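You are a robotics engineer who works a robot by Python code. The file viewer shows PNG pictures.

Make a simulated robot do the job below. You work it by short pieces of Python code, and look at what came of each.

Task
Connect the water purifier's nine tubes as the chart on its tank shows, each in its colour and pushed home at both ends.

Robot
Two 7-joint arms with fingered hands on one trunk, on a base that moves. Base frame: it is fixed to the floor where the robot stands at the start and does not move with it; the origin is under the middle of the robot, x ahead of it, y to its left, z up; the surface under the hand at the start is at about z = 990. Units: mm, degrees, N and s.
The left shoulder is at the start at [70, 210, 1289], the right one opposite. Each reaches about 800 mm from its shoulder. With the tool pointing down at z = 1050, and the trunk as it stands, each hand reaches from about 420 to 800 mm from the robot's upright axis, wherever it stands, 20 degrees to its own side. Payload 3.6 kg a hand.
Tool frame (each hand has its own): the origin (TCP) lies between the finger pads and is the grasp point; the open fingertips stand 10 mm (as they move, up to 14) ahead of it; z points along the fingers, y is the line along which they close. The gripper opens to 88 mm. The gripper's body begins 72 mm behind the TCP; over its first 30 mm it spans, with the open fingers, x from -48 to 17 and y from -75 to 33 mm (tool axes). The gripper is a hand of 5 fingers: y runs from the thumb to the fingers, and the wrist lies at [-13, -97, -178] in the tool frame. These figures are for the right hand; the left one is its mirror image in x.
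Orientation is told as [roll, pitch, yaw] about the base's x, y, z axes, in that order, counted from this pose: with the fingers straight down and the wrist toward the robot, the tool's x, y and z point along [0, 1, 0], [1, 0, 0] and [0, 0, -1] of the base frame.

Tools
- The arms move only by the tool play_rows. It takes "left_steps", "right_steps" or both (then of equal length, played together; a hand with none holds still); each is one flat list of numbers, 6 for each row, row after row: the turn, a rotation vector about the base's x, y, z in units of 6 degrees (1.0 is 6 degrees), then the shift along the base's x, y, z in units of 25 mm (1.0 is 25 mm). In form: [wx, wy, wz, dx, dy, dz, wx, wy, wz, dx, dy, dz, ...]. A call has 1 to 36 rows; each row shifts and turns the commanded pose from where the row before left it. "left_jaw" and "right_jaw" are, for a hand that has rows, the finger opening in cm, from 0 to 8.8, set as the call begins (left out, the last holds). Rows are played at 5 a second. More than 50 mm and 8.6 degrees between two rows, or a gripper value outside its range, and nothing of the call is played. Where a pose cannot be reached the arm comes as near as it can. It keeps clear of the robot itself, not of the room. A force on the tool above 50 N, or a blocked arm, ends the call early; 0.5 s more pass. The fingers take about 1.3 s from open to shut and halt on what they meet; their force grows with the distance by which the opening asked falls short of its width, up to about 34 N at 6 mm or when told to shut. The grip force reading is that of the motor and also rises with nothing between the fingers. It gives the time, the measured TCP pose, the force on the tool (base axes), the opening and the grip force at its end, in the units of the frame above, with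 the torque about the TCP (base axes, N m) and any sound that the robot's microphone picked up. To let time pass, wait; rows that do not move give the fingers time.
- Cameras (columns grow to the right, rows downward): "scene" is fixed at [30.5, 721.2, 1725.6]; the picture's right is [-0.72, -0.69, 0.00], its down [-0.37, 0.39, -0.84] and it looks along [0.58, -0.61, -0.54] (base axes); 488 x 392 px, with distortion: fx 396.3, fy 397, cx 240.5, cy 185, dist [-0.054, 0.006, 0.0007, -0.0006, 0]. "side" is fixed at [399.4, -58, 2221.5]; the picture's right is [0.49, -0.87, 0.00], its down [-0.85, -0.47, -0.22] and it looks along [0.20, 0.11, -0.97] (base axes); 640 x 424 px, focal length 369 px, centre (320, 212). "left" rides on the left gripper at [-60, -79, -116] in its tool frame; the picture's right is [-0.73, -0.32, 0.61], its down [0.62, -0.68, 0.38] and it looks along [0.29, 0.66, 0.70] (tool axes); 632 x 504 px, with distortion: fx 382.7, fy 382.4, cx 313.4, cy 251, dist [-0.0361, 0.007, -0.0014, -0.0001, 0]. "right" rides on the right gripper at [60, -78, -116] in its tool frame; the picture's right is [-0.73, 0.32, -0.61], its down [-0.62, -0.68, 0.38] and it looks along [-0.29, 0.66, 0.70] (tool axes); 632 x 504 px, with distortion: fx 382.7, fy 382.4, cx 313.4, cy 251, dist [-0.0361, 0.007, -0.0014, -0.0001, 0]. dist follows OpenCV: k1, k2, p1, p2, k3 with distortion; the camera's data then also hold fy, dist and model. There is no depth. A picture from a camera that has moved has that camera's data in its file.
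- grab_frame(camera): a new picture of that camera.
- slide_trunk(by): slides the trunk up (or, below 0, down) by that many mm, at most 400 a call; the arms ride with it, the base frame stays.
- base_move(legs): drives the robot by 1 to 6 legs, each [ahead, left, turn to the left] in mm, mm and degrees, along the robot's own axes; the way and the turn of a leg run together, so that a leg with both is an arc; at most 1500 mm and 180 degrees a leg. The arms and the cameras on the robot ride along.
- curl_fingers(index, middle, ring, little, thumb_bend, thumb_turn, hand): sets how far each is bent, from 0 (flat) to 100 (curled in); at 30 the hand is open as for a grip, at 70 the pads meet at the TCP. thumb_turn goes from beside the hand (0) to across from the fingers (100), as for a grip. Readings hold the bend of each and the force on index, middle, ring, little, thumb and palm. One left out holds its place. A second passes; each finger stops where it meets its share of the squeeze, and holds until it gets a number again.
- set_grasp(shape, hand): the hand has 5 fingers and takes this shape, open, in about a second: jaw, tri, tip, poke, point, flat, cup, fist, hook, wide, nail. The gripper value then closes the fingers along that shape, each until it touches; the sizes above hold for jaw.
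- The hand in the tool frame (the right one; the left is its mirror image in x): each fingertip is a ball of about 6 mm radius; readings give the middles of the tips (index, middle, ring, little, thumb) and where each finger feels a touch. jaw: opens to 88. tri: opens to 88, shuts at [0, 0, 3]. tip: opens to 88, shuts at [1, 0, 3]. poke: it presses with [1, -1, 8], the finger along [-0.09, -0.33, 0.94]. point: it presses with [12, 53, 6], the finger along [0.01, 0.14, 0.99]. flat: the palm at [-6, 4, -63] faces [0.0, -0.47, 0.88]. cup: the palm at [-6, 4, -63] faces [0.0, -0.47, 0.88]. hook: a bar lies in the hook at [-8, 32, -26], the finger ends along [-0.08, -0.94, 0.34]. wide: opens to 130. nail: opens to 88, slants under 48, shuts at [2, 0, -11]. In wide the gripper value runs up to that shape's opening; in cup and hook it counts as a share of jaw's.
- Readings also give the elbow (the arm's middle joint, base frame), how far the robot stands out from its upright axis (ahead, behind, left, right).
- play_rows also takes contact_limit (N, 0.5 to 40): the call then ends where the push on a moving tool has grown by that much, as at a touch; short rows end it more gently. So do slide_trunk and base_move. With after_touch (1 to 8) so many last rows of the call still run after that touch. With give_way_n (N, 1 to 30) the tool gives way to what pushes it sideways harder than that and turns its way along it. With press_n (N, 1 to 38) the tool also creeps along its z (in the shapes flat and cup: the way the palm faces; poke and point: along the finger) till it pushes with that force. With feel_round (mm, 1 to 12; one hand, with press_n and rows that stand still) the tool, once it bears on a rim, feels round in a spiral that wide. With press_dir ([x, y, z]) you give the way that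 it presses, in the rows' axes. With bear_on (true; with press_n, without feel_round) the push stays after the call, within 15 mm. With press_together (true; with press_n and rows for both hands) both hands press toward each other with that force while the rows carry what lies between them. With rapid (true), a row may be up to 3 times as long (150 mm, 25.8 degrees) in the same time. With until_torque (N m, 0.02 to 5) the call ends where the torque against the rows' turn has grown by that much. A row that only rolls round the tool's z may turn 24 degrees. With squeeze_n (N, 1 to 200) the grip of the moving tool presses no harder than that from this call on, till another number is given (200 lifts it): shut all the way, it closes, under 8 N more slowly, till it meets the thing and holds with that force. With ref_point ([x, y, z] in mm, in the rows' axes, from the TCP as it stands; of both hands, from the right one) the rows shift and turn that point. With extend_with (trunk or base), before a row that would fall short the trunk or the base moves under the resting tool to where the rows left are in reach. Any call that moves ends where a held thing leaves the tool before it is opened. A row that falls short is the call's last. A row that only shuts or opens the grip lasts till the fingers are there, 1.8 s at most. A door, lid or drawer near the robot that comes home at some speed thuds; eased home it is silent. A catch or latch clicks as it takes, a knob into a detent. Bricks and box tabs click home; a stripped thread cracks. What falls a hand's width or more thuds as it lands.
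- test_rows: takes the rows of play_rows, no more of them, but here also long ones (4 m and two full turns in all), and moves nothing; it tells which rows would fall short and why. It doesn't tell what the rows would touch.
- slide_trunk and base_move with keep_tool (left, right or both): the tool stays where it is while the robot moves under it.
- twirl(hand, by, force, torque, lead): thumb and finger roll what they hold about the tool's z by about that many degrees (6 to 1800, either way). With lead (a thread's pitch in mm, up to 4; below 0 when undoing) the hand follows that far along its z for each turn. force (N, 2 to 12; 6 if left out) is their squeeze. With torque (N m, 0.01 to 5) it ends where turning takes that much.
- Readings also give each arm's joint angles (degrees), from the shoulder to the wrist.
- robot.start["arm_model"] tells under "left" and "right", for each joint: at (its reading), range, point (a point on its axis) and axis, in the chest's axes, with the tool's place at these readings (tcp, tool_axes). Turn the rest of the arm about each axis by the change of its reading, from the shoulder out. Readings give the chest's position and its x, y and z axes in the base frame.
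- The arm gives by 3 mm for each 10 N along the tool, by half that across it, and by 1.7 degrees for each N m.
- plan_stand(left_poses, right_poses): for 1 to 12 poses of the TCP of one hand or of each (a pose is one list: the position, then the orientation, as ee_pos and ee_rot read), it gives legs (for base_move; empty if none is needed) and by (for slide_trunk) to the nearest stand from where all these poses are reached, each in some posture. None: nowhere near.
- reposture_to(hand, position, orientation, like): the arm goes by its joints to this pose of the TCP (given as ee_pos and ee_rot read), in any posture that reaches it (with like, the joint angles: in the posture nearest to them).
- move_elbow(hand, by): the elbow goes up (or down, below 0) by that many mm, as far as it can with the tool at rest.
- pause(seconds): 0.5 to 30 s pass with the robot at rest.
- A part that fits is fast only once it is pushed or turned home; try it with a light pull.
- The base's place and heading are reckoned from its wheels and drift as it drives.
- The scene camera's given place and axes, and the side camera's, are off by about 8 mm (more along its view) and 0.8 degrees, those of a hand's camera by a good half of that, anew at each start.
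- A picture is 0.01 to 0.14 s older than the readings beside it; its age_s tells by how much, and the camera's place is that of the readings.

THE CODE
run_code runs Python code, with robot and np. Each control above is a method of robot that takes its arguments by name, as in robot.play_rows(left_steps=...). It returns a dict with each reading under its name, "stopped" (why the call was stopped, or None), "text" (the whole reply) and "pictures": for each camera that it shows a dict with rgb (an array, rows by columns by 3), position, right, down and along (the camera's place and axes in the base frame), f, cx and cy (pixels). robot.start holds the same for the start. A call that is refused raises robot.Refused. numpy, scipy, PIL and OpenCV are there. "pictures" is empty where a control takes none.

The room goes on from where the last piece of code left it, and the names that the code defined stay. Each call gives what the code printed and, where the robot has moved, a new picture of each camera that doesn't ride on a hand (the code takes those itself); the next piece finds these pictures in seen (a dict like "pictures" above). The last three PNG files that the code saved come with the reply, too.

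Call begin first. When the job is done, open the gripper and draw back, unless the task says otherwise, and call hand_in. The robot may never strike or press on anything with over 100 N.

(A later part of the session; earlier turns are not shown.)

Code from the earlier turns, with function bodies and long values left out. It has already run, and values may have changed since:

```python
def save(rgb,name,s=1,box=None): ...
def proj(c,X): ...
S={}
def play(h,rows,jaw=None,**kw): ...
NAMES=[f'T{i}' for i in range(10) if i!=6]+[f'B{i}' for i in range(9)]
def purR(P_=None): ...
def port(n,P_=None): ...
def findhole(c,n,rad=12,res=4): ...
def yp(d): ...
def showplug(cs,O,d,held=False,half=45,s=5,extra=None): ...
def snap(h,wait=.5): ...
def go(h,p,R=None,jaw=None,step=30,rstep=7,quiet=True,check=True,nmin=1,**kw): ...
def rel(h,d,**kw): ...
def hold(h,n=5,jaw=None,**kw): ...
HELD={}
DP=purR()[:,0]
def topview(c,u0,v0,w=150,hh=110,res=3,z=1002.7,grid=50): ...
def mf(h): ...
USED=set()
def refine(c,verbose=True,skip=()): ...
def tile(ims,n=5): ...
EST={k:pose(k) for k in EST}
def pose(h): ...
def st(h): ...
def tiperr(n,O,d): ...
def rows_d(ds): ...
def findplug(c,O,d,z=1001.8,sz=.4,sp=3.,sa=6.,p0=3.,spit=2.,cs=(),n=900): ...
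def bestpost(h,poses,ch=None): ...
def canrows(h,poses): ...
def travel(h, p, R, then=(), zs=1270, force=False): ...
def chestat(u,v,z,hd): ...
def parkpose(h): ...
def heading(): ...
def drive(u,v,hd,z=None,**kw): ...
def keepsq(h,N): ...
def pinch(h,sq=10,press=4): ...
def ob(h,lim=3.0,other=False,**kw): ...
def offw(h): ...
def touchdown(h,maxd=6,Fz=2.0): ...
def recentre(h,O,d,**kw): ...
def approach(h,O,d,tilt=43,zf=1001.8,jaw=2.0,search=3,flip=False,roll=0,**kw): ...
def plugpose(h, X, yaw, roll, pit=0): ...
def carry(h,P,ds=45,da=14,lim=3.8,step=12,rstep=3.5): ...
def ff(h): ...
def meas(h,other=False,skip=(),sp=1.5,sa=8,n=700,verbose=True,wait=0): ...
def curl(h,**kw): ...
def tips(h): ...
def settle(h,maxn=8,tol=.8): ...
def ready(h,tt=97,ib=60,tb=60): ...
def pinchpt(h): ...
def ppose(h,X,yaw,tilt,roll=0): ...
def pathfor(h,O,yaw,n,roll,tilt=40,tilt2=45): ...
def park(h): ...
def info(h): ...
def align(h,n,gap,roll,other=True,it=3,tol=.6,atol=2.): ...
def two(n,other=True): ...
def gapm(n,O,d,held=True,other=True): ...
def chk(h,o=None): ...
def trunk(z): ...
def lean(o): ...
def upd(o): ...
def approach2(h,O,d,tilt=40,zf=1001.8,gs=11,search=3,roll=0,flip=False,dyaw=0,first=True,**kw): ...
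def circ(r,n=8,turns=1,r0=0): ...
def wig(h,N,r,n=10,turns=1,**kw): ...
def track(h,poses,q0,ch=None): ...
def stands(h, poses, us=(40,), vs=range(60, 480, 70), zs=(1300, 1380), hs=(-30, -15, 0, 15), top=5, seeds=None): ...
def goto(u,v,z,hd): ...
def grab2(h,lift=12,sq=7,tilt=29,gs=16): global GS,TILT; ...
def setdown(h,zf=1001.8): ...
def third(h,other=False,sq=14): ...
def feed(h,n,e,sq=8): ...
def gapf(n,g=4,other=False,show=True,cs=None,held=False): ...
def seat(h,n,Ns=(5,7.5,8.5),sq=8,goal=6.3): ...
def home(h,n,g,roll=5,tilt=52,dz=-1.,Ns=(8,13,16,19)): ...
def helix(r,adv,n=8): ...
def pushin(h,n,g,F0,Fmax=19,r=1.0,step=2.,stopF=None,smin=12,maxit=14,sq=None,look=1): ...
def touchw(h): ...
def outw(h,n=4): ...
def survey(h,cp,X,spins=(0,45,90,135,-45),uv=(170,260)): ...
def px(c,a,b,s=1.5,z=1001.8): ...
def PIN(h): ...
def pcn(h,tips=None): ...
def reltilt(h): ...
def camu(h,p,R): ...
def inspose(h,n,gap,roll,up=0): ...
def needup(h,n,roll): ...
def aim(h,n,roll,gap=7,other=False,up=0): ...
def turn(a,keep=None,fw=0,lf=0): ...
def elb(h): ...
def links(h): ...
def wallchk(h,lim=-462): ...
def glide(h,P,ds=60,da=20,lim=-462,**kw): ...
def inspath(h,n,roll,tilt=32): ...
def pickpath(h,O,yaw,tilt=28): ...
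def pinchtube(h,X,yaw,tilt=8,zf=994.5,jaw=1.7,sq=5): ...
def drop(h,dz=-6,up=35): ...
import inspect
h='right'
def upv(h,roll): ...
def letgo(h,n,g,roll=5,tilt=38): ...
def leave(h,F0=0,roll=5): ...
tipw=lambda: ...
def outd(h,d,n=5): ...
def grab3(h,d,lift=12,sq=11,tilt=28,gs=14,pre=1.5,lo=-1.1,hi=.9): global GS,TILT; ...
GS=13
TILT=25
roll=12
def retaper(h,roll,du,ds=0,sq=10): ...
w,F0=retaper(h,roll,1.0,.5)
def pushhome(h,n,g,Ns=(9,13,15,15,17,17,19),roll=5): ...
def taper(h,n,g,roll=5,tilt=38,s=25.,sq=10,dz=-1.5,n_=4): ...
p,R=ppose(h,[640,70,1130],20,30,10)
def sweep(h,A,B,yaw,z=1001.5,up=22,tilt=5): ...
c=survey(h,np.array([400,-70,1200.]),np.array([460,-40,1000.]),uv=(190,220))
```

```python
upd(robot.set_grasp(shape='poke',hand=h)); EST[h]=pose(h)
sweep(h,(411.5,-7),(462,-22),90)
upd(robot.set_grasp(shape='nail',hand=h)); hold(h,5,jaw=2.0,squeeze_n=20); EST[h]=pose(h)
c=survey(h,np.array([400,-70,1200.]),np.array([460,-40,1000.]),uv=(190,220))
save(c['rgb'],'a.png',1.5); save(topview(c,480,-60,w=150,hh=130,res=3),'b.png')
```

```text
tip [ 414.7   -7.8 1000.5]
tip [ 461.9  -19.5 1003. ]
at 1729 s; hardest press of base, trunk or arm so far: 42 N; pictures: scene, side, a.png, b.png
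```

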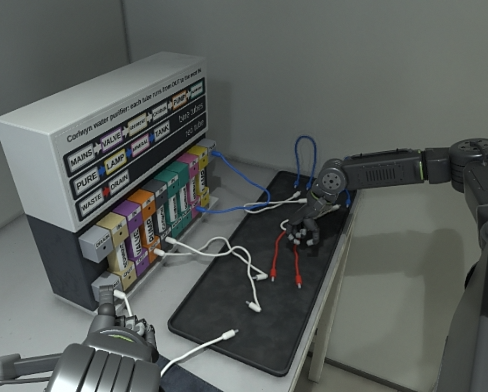

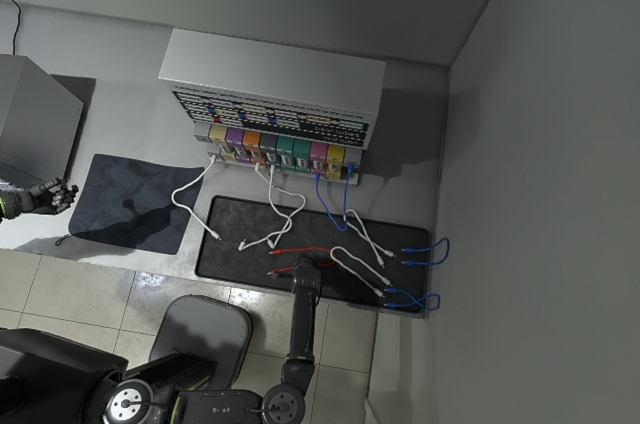

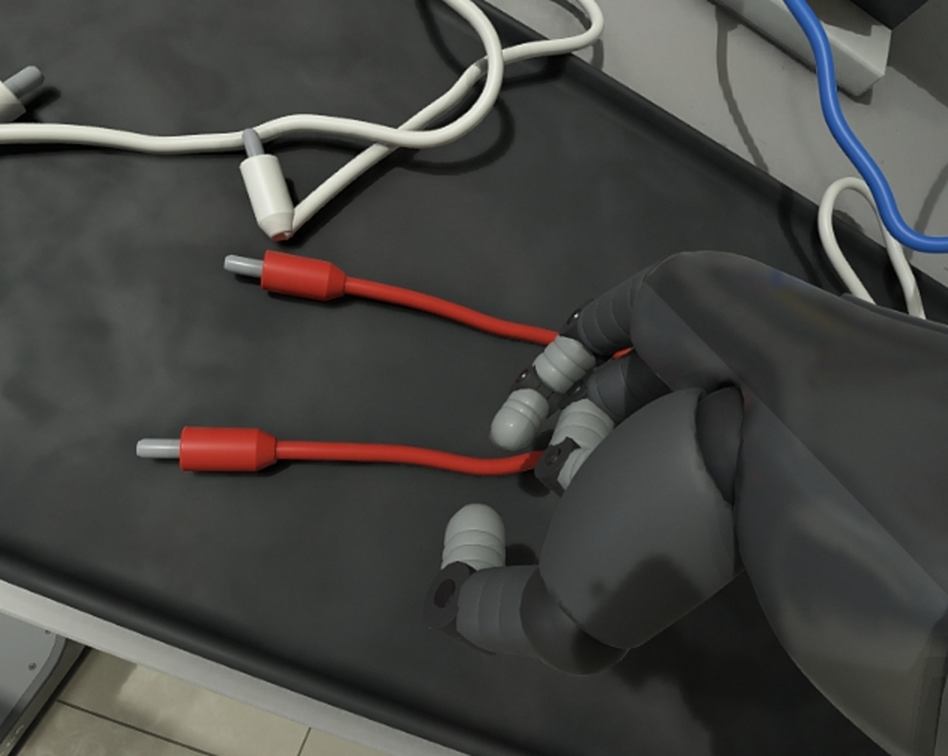

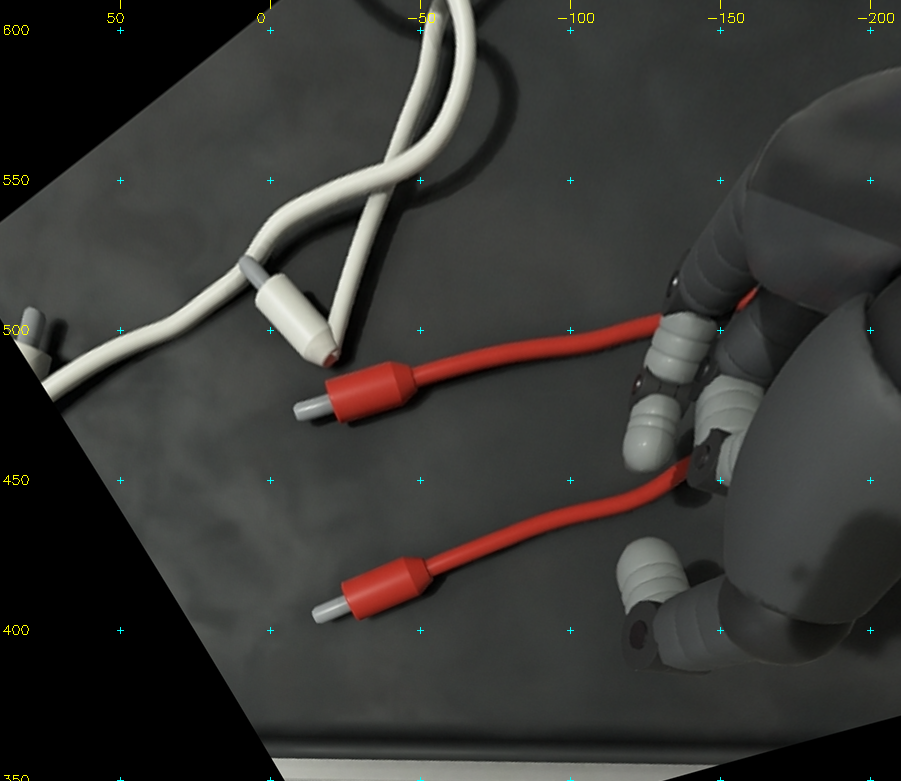

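```python
upd(robot.set_grasp(shape='poke',hand=h)); EST[h]=pose(h)
sweep(h,(501,-58),(476,-58),90)
upd(robot.set_grasp(shape='nail',hand=h)); hold(h,5,jaw=2.0,squeeze_n=20); EST[h]=pose(h)
p,R=ppose(h,[470,-70,1050],105,28); glide(h,[(p,R)])
c=snap(h); save(c['rgb'],'a.png',1.5); save(topview(c,470,-30,w=100,hh=90,res=4),'b.png')
```

```text
tip [ 500.3  -58.6 1001.8]
tip [ 476.6  -58.3 1003.6]
at 1745 s; hardest press of base, trunk or arm so far: 42 N; pictures: scene, side, a.png, b.png
```

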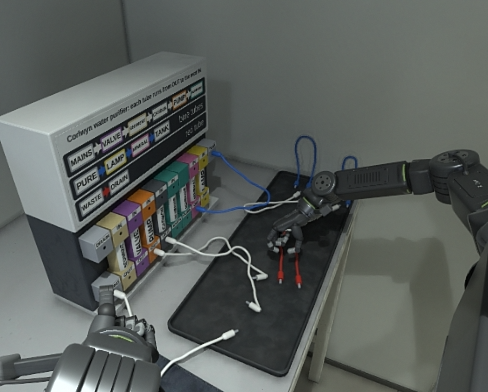

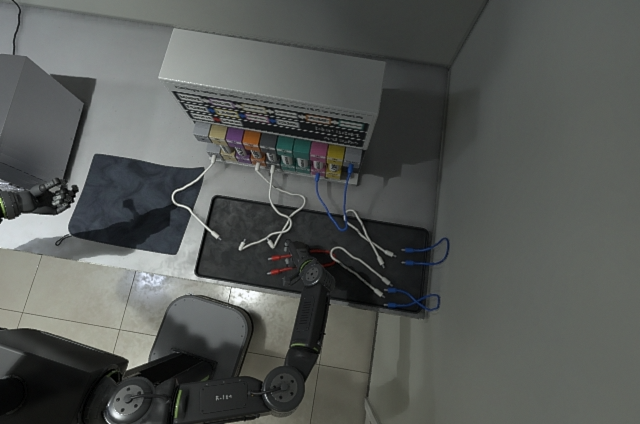

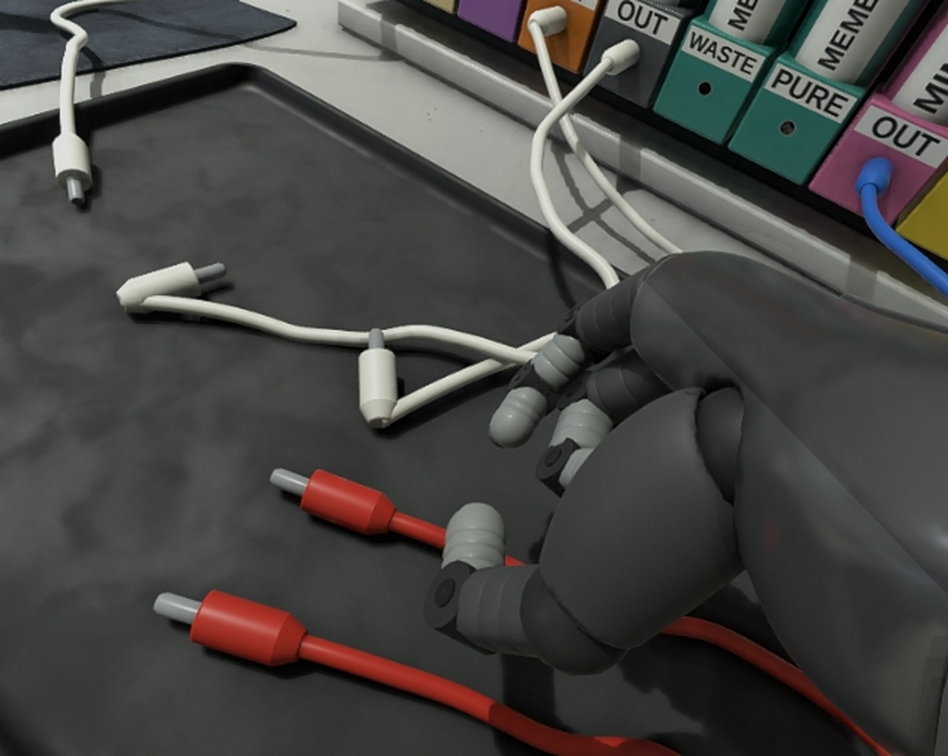

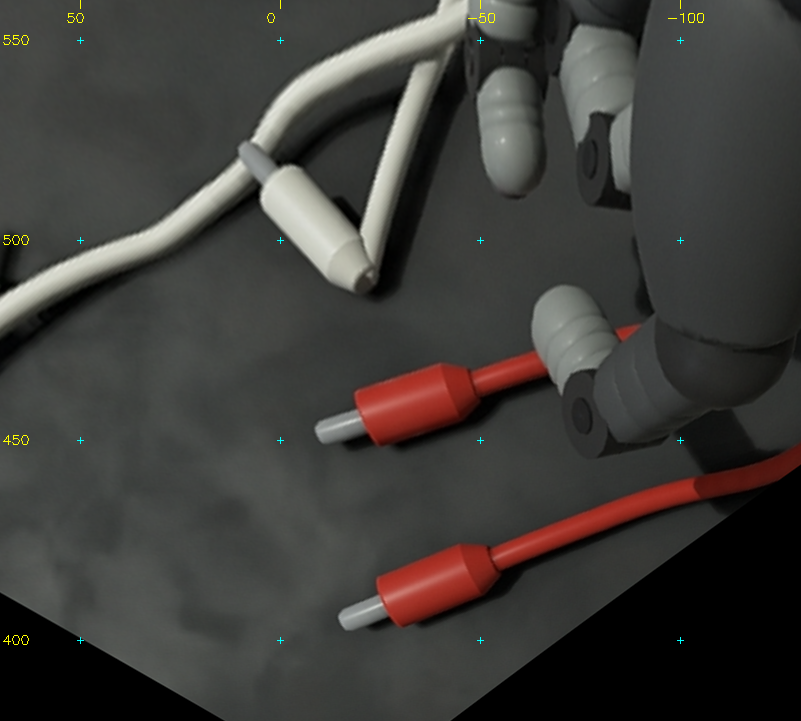

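```python
def grab4(h,O,d,lift=10,sq=10,tilt=28,gs=13,dz=.9):
    global TILT,GS
    snap(h,0); zt=(O-gs*d)[2]; up=float(np.clip(max(.6,zt+dz+.7-pinchpt(h)[2]),.6,3.)); rel(h,[0,0,up],step=1); hold(h,2)
    print('   z %.1f axis %.1f'%(pinchpt(h)[2],zt),S[h+'_finger forces'][:5])
    for k in range(2):
        hold(h,7,jaw=0,squeeze_n=sq); f=S[h+'_finger forces']; print('   ff',f[:5],'op',S[h+'_opening'])
        if min(f[0],f[4])>5.5 and S[h+'_opening']<12 or k: break
        hold(h,5,jaw=2.0,squeeze_n=20); rel(h,[0,0,1.],step=1)
    HELD.pop(h,None); GS=gs; TILT=tilt-3
    rel(h,[0,0,lift],step=4); chk(h); return ob(h,6)
O,d=px(c,(311,488),(393,521))
O,d,sb=findplug(c,O,d)
O,d,im=approach2(h,O,d,tilt=28,gs=13,search=1.5,dyaw=-4)
ims=[im[:,-480:]]
O,d,cs=grab4(h,O,d); info(h)
save(tile(ims,2),'a.png')
```

```text
px [ 456.1  -21.8 1001.8] 107
  plug [ 455.48  -21.26 1001.98] [109.2   3.6] score 2.32
  plug [ 455.16  -21.17 1002.23] [109.7   4.1] score 2.33
  plug [ 456.06  -21.19 1001.96] [108.6   2.1] score 2.14
  touch 2.6 [0.0, 3.0, 0.0, 0.0, 0.1, 0.1] [None, [-8.1, 2.1, -20.2], None, None, None] z 1001.4
  plug [ 457.62  -21.28 1002.36] [107.1   3.7] score 2.16
   z 1003.1 axis 1001.5 [0.2, 0.4, 0.1, 0.0, 0.2]
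   ff [8.3, 0.0, 0.0, 0.0, 8.5] op 8.5
  t1760 tip [ 447.9   -9.3 1013.5] yp [110.    1.9] tilt 26.1 side -5.1 s 13.4 out 1.1 sc 2.02 ff 8.4 0.0 8.2 op 8.4
   bend [74.0, 100.0] [50.0, 100.0] I [4.4, 7.7, -11.2] M [-7.1, -1.7, -48.9] T [2.1, -13.3, -12.6] ff [8.4, 0.0, 8.2] touch [[4.4, 5.6, -9.4], [2.7, -8.1, -10.0]]
at 1760 s; hardest press of base, trunk or arm so far: 42 N; pictures: scene, side, a.png
```

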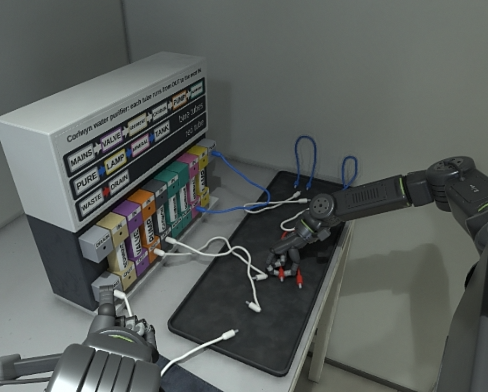

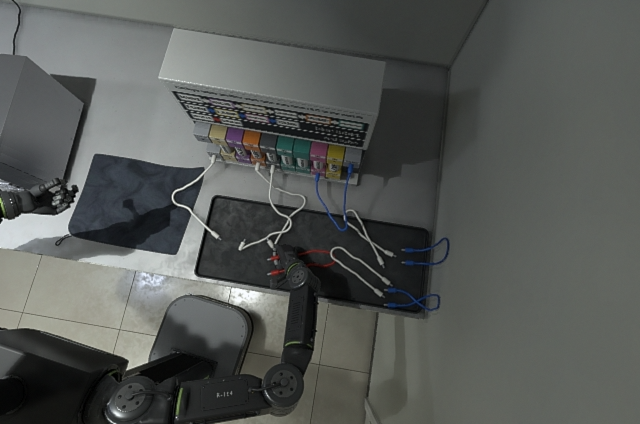

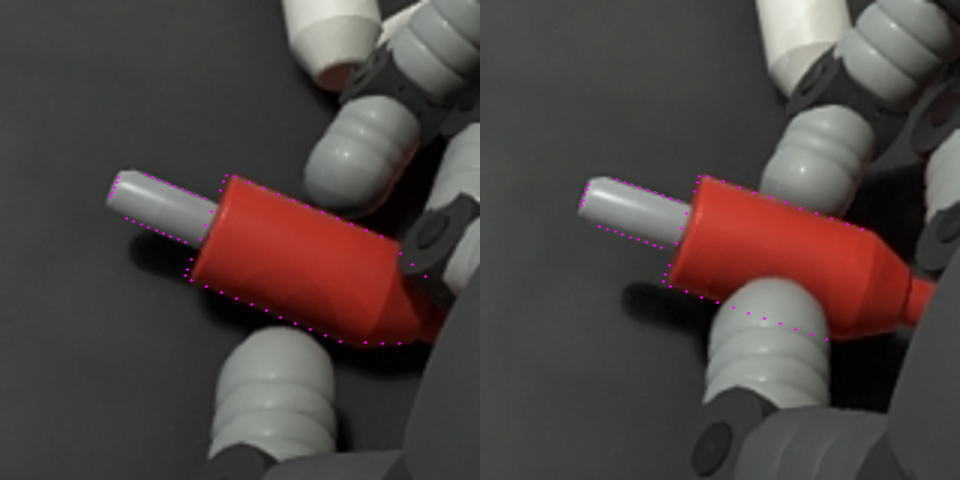

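```python
n='B5'; roll=12; ims=[]
P=[ppose(h,[470,-20,1060],95,28),ppose(h,[560,-10,1085],45,28,6),ppose(h,[650,-22,1085],8,28,roll),ppose(h,[688,-27,1066],0,28,roll)]
ok,t=canrows(h,P+[inspose(h,n,-6,roll,5)]); print(ok,t); assert ok
O,d,cs=carry(h,P,ds=60,da=22,lim=4.)
up=needup(h,n,roll); print('up',up)
go(h,*inspose(h,n,22,roll,up),step=8,rstep=3); O,d,cs=ob(h,4.5)
save(tile(ims,4),'a.png',.5); save(cs[0]['rgb'],'b.png',1.5); st(h)
```

```text
True every row is in reach
  t1761 tip [ 465.9    6.2 1060. ] yp [97.9  0.5] tilt 27.6 side -2.9 s 13.8 out 2.0 sc 2.14 ff 8.2 0.1 8.3 op 8.4
  t1763 tip [ 499.9    9.6 1071.2] yp [84.7  5.6] tilt 23.4 side -6.5 s 13.7 out 2.3 sc 2.13 ff 8.3 0.0 8.0 op 7.9
  t1765 tip [ 537.4   10.6 1075.9] yp [67.4  2.1] tilt 26.6 side -5.8 s 13.5 out 1.4 sc 2.09 ff 8.2 0.0 8.0 op 7.6
  t1767 tip [ 574.8   10.5 1087.4] yp [48.3  2.5] tilt 25.9 side -3.8 s 13.0 out 2.0 sc 2.25 ff 8.4 0.0 8.2 op 7.6
  t1769 tip [ 625.5   -0.  1087. ] yp [30.3 10.4] tilt 19.1 side -5.2 s 13.0 out 3.2 sc 1.60 ff 9.3 0.0 8.8 op 7.6
  t1771 tip [ 673.2  -14.1 1090.7] yp [15.8 15.5] tilt 13.8 side -10.4 s 12.7 out 3.2 sc 1.66 ff 10.7 0.1 9.7 op 7.6
  t1773 tip [ 711.8  -20.6 1069.8] yp [ 7.4 14.8] tilt 14.9 side -10.3 s 12.7 out 2.7 sc 1.57 ff 10.5 0.1 9.7 op 7.6
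up 16
  t1775 tip [ 730.3  -30.5 1060.4] yp [-3.5 14.1] tilt 16.5 side -7.6 s 13.3 out 4.0 sc 1.55 ff 10.0 0.0 8.8 op 8.3
right p [ 709.16  -30.62 1046.1 ] q [ 73.  26. -87.  45.  47. -66. 135.] elb [ 335.   13. 1288.] F [ 0.37  0.72 -0.2 ] open 8.3 grip 10.1
at 1775 s; hardest press of base, trunk or arm so far: 42 N; pictures: scene, side, a.png, b.png
```

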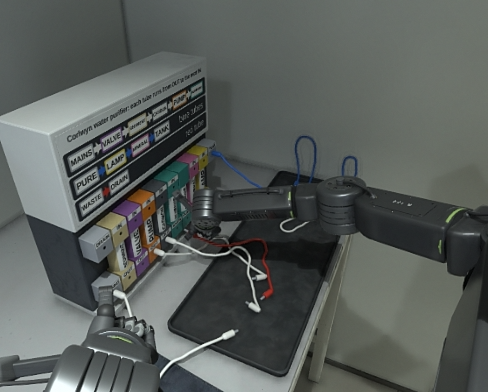

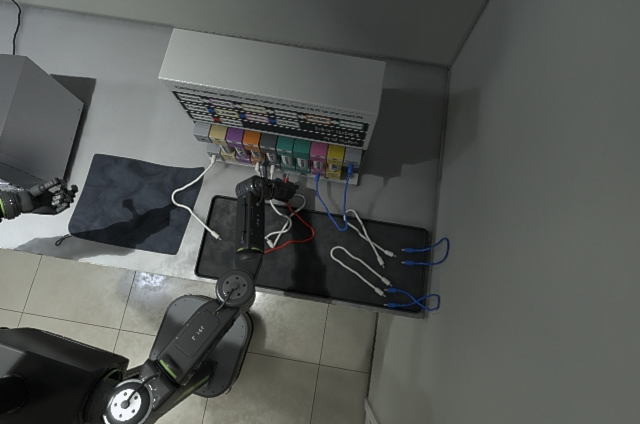

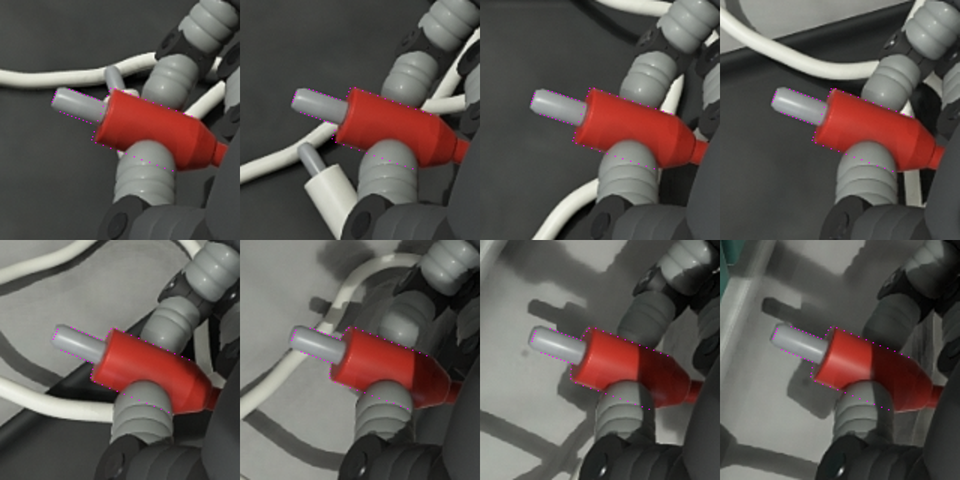

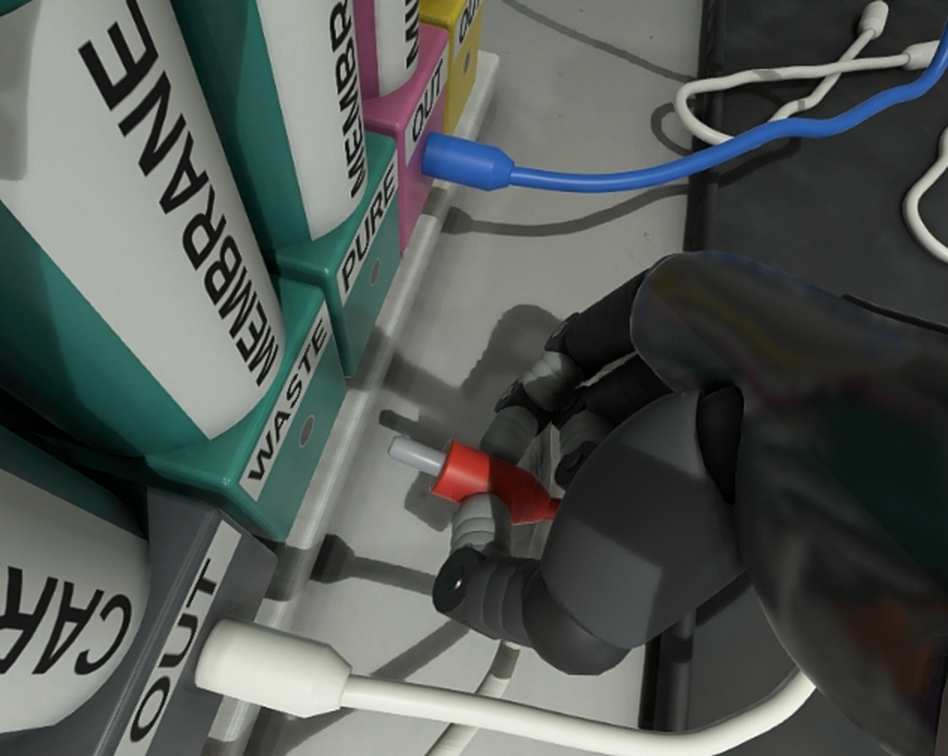

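```python
ims=[]; up=14
e=aim(h,n,roll,up=up)
adv=feed(h,n,e*[1,.6,.6],sq=10); print('adv',adv)
c=snap(h,0); save(c['rgb'],'b.png',1.5); info(h); print(camu(h,*EST[h]))
```

```text
t1781 tip [ 743.9  -29.1 1058.5] yp [-4.1  4.6] tilt 25.1 side -3.0 s 13.4 out 2.0 sc 1.57 ff 9.4 0.0 8.9 op 7.6
  t1783 tip [ 745.8  -30.9 1059.3] yp [-0.6 13.6] tilt 25.5 side -3.9 s 13.8 out 2.7 sc 1.66 ff 10.0 0.0 9.3 op 8.0
  t1785 tip [ 744.5  -29.1 1060. ] yp [ 1.9 12.9] tilt 27.2 side -6.5 s 13.7 out 2.6 sc 1.57 ff 10.0 0.0 9.5 op 8.1
  aim [-6.9  0.4 -0.6] [ 3.3 -1.1] cam u -53.2
   adv -0.6 [ 0.3 -0.4 -0.2]
   adv 0.8 [ 0.5 -0.4 -0.1]
   adv 2.2 [-0.9 -0.3 -0.3]
   adv 3.6 [-2.9 -0.1 -0.6]
adv 3.5999999999999996
   bend [74.0, 100.0] [50.0, 100.0] I [3.1, 8.4, -11.3] M [-7.1, -1.7, -48.9] T [-1.5, -13.3, -12.0] ff [9.9, 0.0, 10.2] touch [[1.4, 4.6, -9.0], [0.2, -8.8, -10.8]]
-43.38549732425391
at 1792 s; hardest press of base, trunk or arm so far: 42 N; pictures: scene, side, b.png
```

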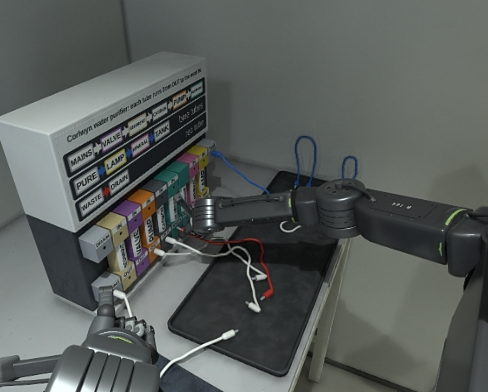

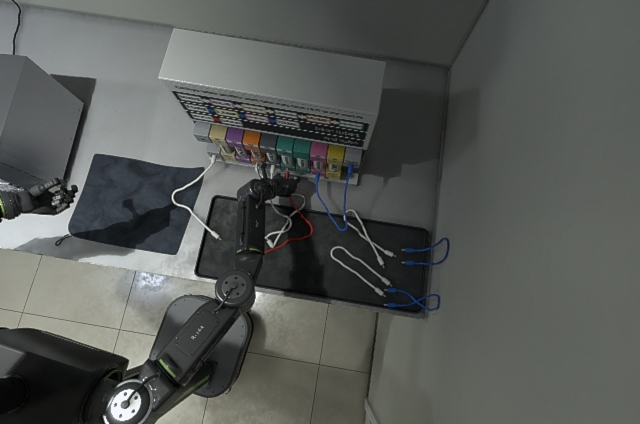

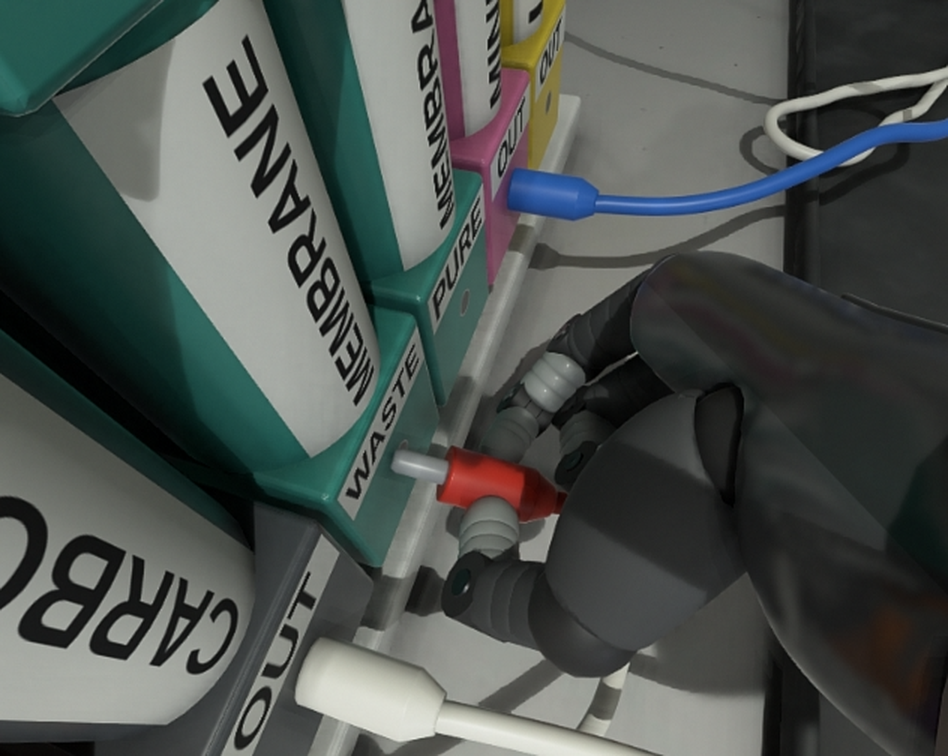

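```python
ims=[]
play(h,rows_d([-DP*2]*4)+[[0]*6]*2); O,d,cs=ob(h,6); print(tiperr(n,O,d))
up=max(needup(h,n,roll),5); print('up',up)
e=aim(h,n,roll,gap=4,up=up)
c=snap(h,0); refine(c,False)
save(tile(ims,4),'a.png',.6); save(showplug([c],O,d,True,extra=np.array([port(n)])),'b.png')
```

```text
t1795 tip [ 748.1  -32.1 1056.5] yp [-5.4  6.4] tilt 32.3 side 1.6 s 14.5 out 3.3 sc 1.72 ff 9.0 0.0 8.6 op 7.9
[-3.23 -2.57 -4.05]
up 5
  t1797 tip [ 746.5  -28.2 1062.2] yp [0.8 8.4] tilt 29.3 side -1.1 s 14.0 out 2.8 sc 1.69 ff 8.9 0.0 8.7 op 7.9
  t1798 tip [ 745.6  -27.9 1064. ] yp [0.3 8.8] tilt 25.9 side -3.7 s 13.0 out 2.5 sc 1.64 ff 9.5 0.1 9.2 op 7.9
  t1800 tip [ 749.9  -29.4 1057.1] yp [-0.6  2.3] tilt 28.6 side -3.9 s 13.4 out 3.2 sc 1.60 ff 9.5 0.0 9.1 op 7.8
  aim [-1.5  0.3 -3.4] [ 0.8 -2.7] cam u -26.7
at 1800 s; hardest press of base, trunk or arm so far: 42 N; pictures: scene, side, a.png, b.png
```

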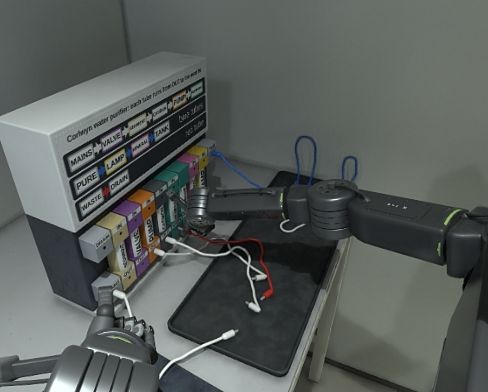

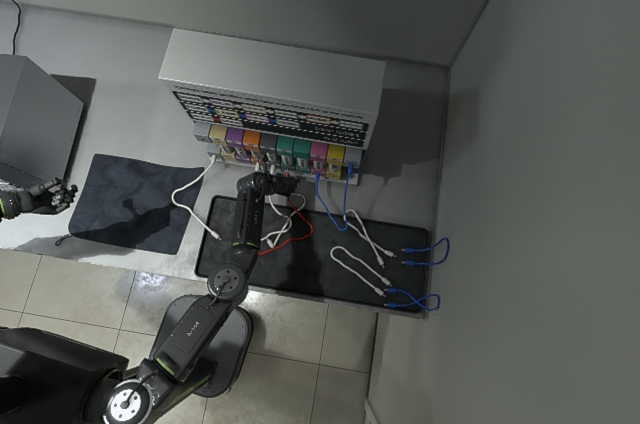

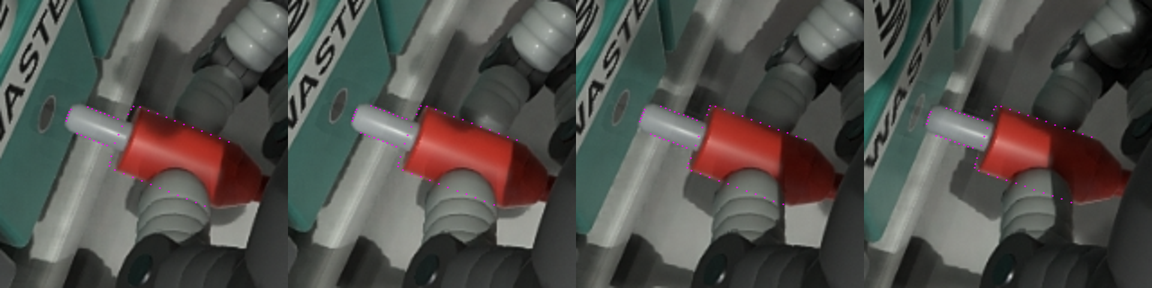

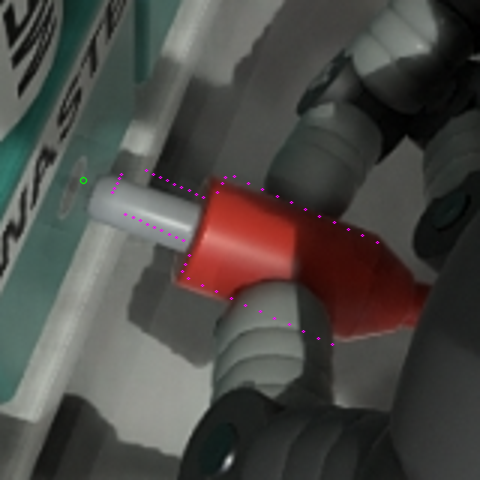

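```python
import dis
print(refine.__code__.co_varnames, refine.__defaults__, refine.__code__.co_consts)
for k in range(3):
    c=snap(h,0); p0=c['position'].copy(); print('raw hole px',proj(c,port(n)),'tool',np.round(c['tp'],1),np.round(pose(h)[0],1))
    print([ (m,np.round(f[0]-proj(c,port(m))[0],1),np.round(f[1:],1)) for m in NAMES if m not in USED for f in [findhole(c,m,8)] if f])
    refine(c,True); print(np.round(c['position']-p0,1))
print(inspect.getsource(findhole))
save(c['rgb'],'b.png',1.5)
```

```text
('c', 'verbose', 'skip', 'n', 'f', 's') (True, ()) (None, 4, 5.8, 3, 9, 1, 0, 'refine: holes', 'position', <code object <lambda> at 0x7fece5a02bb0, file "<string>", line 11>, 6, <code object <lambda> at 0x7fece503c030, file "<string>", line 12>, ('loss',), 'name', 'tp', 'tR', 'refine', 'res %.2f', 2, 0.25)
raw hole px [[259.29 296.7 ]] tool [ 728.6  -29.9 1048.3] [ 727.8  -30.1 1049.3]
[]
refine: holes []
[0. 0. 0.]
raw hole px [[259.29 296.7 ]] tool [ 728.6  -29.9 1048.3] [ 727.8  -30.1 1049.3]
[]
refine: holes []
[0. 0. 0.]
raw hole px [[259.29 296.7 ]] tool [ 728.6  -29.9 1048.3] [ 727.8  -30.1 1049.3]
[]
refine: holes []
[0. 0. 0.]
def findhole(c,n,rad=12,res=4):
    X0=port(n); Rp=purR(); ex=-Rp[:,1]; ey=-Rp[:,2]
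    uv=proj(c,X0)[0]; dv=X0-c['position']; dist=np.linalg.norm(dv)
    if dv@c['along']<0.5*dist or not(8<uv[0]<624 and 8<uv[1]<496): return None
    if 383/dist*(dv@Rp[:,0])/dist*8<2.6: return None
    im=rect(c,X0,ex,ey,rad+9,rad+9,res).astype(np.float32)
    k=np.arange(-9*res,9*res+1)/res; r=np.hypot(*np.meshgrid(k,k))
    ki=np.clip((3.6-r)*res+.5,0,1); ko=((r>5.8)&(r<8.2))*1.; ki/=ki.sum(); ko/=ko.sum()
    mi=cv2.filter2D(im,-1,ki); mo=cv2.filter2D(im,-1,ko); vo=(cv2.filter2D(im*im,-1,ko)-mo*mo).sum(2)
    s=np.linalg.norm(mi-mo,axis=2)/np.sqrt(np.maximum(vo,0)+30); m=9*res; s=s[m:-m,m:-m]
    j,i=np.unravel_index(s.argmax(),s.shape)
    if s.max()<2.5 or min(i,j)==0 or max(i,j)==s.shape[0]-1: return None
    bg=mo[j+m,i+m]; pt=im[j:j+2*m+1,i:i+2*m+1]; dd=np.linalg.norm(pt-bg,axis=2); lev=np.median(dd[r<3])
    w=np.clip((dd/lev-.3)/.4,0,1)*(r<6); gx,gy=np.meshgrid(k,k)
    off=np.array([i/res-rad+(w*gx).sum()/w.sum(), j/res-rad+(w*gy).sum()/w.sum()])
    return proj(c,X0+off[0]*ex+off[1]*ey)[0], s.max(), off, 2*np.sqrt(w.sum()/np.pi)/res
at 1800 s; hardest press of base, trunk or arm so far: 42 N; pictures: b.png
```

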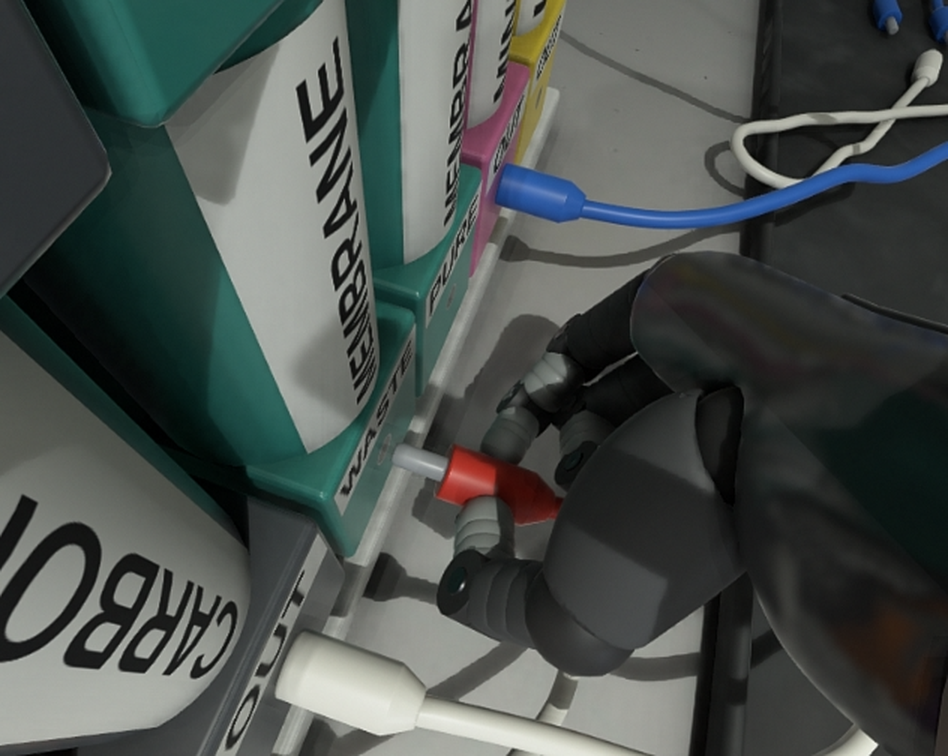

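```python
ims=[]
rel(h,-DP*14,step=4); hold(h,2)
E=[]
for k in range(4):
    c=snap(h,0); p0=c['position'].copy(); refine(c,True); print(np.round(c['position']-p0,1))
    O,d,cs=ob(h,6,sp=.8,sa=3,n=1200); E.append(np.r_[tiperr(n,O,d),yp(d)])
print(np.round(E,1))
save(tile(ims,4),'a.png',.6); save(showplug(cs,O,d,True,extra=np.array([port(n)])),'b.png');save(cs[0]['rgb'],'c.png',1.5)
```

```text
refine ['B6'] [ 0.36 -0.42  0.42 -0.01 -0.    0.  ] res 0.02
[ 0.4 -0.4  0.4]
  t1802 tip [ 734.   -29.1 1059.9] yp [-1.3  4.4] tilt 26.3 side -3.6 s 12.8 out 1.5 sc 1.53 ff 9.5 0.0 9.0 op 7.8
refine ['B6'] [ 0.36 -0.46  0.45 -0.01 -0.    0.  ] res 0.02
[ 0.4 -0.5  0.4]
  t1802 tip [ 733.9  -29.1 1060. ] yp [-1.3  4.5] tilt 26.2 side -3.6 s 12.8 out 1.5 sc 1.52 ff 9.5 0.0 9.0 op 7.8
refine: holes []
[0. 0. 0.]
  t1802 tip [ 733.6  -28.5 1059.8] yp [-1.3  4.6] tilt 26.1 side -3.6 s 12.8 out 1.2 sc 1.51 ff 9.5 0.0 9.0 op 7.8
refine: holes []
[0. 0. 0.]
  t1802 tip [ 733.9  -29.1 1060. ] yp [-1.5  4.4] tilt 26.3 side -3.5 s 12.8 out 1.4 sc 1.50 ff 9.5 0.0 9.0 op 7.8
[[-17.4   0.1  -0.7  -1.3   4.4]
 [-17.5   0.1  -0.6  -1.3   4.5]
 [-17.8   0.7  -0.7  -1.3   4.6]
 [-17.5   0.1  -0.5  -1.5   4.4]]
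at 1802 s; hardest press of base, trunk or arm so far: 42 N; pictures: scene, side, a.png, b.png, c.png
```

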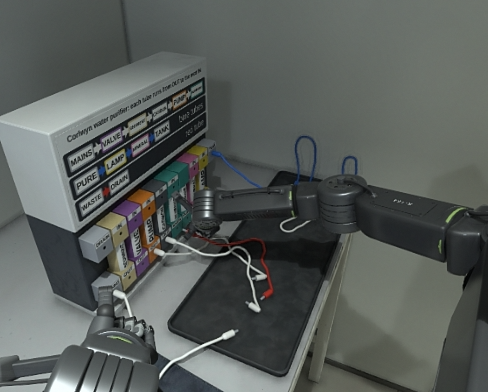

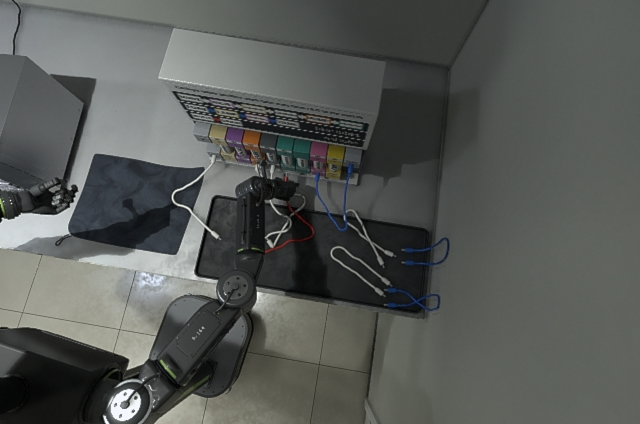

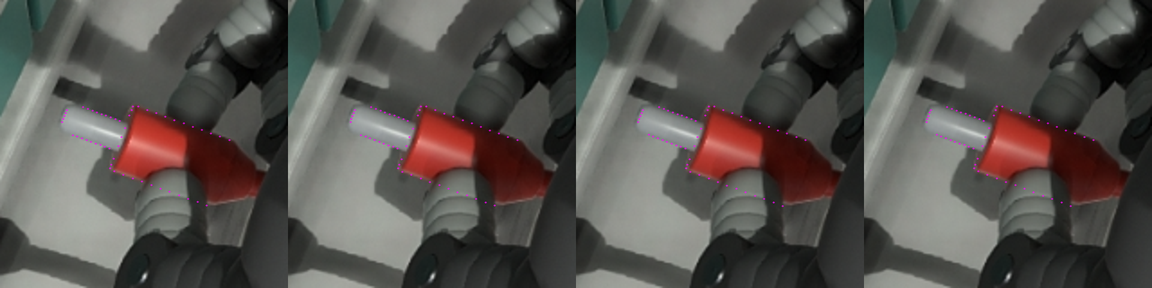

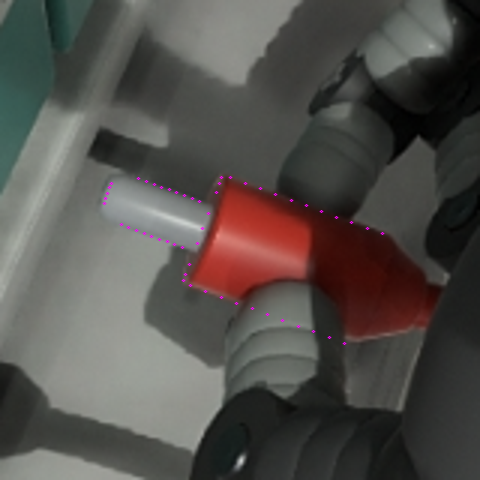

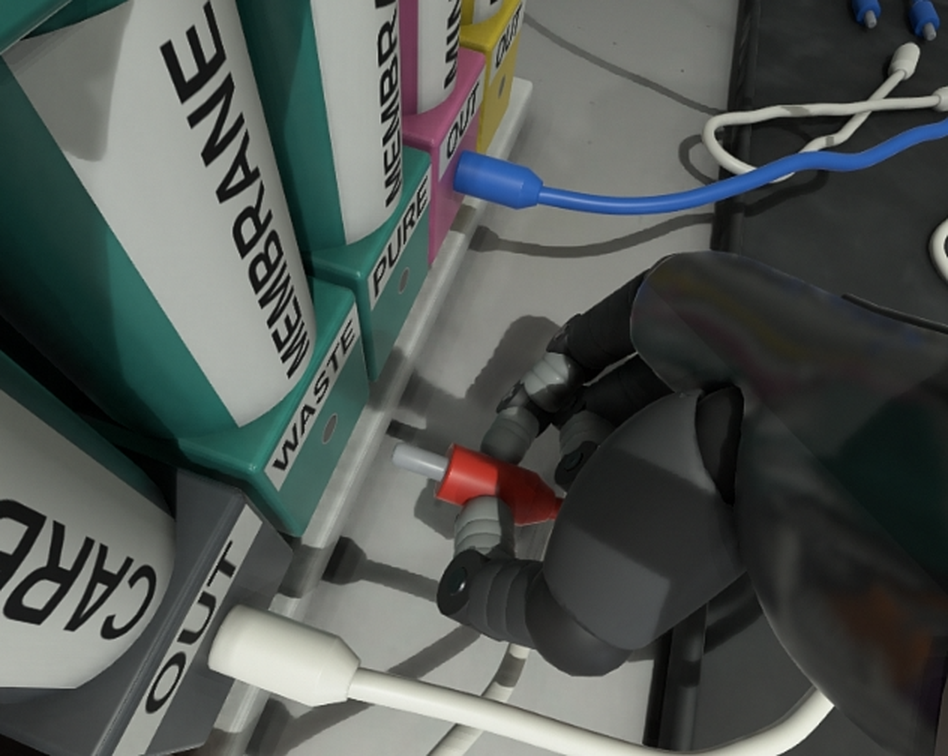

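```python
ims=[]
play(h,rows_d([DP*3.5]*3)+[[0]*6]*2)
adv=feed(h,n,np.array([-7,0.2,-.6]),sq=10); print('adv',adv)
c=snap(h,0); save(c['rgb'],'b.png',3,box=(180,220,420,400)); info(h); print(camu(h,*EST[h]))
```

```text
adv -0.6 [-0.  -0.5  0.1]
   adv 0.8 [-0.1 -0.1  0.1]
   adv 2.2 [-0.7  0.   0.1]
   adv 3.6 [-2.7 -0.3 -0.6]
adv 3.5999999999999996
   bend [75.0, 100.0] [50.0, 100.0] I [3.1, 8.4, -11.3] M [-7.1, -1.7, -48.9] T [-0.8, -12.9, -12.7] ff [8.4, 0.0, 8.2] touch [[1.7, 3.9, -8.9], [-0.5, -9.0, -10.1]]
-21.71204768832431
at 1809 s; hardest press of base, trunk or arm so far: 42 N; pictures: scene, side, b.png
```

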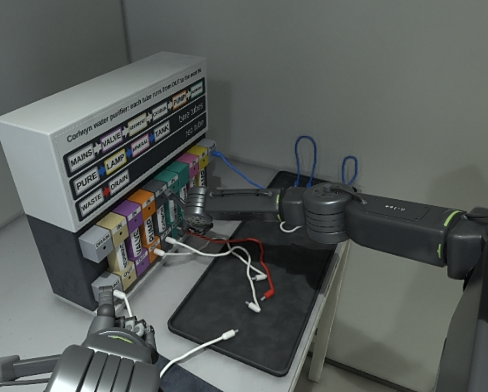

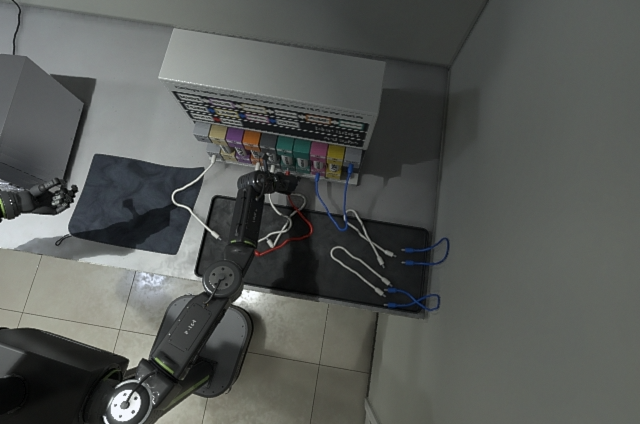

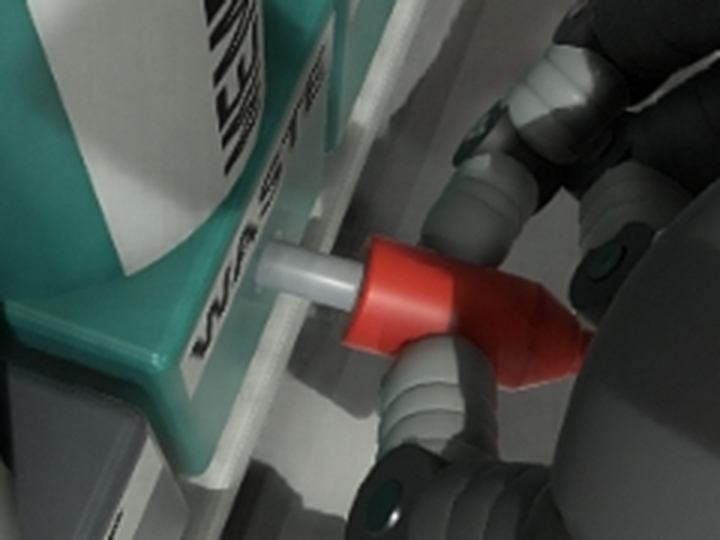

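```python
def probe(h,off,back=4.2,fmax=2.2,n=7):
    Rp=purR(); play(h,rows_d([-DP*back/3]*3)+[[0]*6]); play(h,rows_d([Rp@np.array([0,off[0],off[1]])/2]*2)+[[0]*6]*3); F0=mf(h); adv=-back
    for k in range(n):
        o=play(h,rows_d([DP*.7]*2)+[[0]*6]*3); chk(h,o); adv+=1.4; f=Rp.T@(mf(h)-F0)
        if -f[0]>fmax: break
    print('  probe',off,'adv %.1f'%adv,np.round(f,1)); return adv,f
a,f=probe(h,(-1.0,-1.8))
c=snap(h,0); save(c['rgb'],'b.png',3,box=(180,220,420,400)); info(h); print(camu(h,*EST[h]))
```

```text
probe (-1.0, -1.8) adv -0.0 [-2.8  0.8 -0.7]
   bend [75.0, 100.0] [50.0, 100.0] I [3.0, 7.7, -10.8] M [-7.1, -1.7, -48.9] T [-0.7, -13.2, -12.0] ff [8.3, 0.1, 8.7] touch [[1.4, 4.1, -9.6], [1.4, -8.7, -7.9]]
-21.234356193307686
at 1816 s; hardest press of base, trunk or arm so far: 42 N; pictures: scene, side, b.png
```

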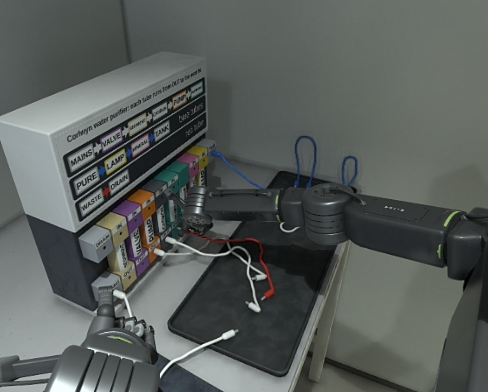

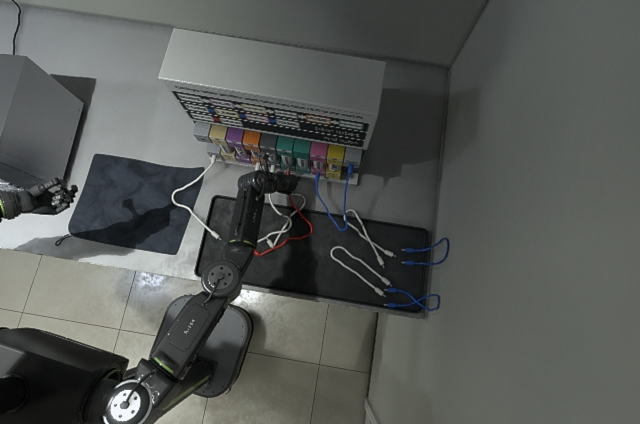

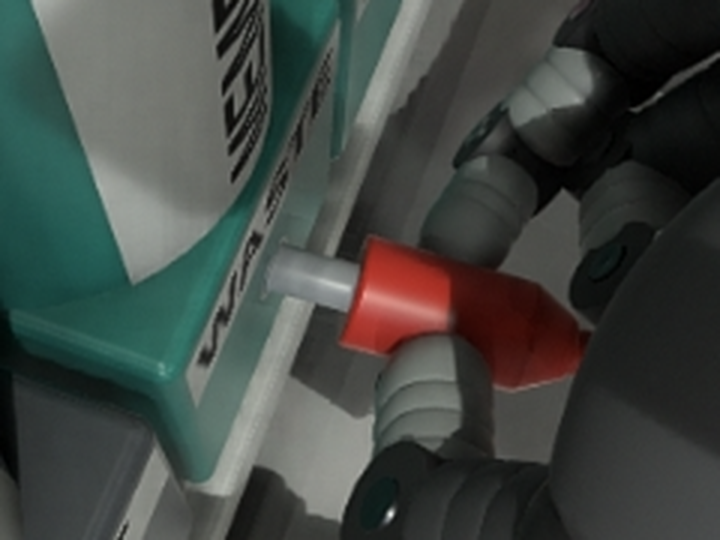

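```python
ims=[]
o=wig(h,4.5,1.3,squeeze_n=10); chk(h,o); g=gapf(n,10,held=True)
c=snap(h,0); save(c['rgb'],'b.png',3,box=(180,220,420,400)); info(h); print(camu(h,*EST[h])); save(tile(ims,2),'a.png')
```

```text
wig adv 0.4 F [-4.2  0.6 -0.9] []
   gap 9.8 [4.  2.3] sc 1.54 s 11.3 ff 8.6 9.1
   bend [75.0, 100.0] [50.0, 100.0] I [3.0, 7.7, -10.8] M [-7.1, -1.7, -48.9] T [-1.1, -13.2, -11.8] ff [8.6, 0.0, 9.1] touch [[2.1, 4.5, -10.4], [1.5, -7.8, -8.6]]
-19.975623721199696
at 1819 s; hardest press of base, trunk or arm so far: 42 N; pictures: scene, side, b.png, a.png
```

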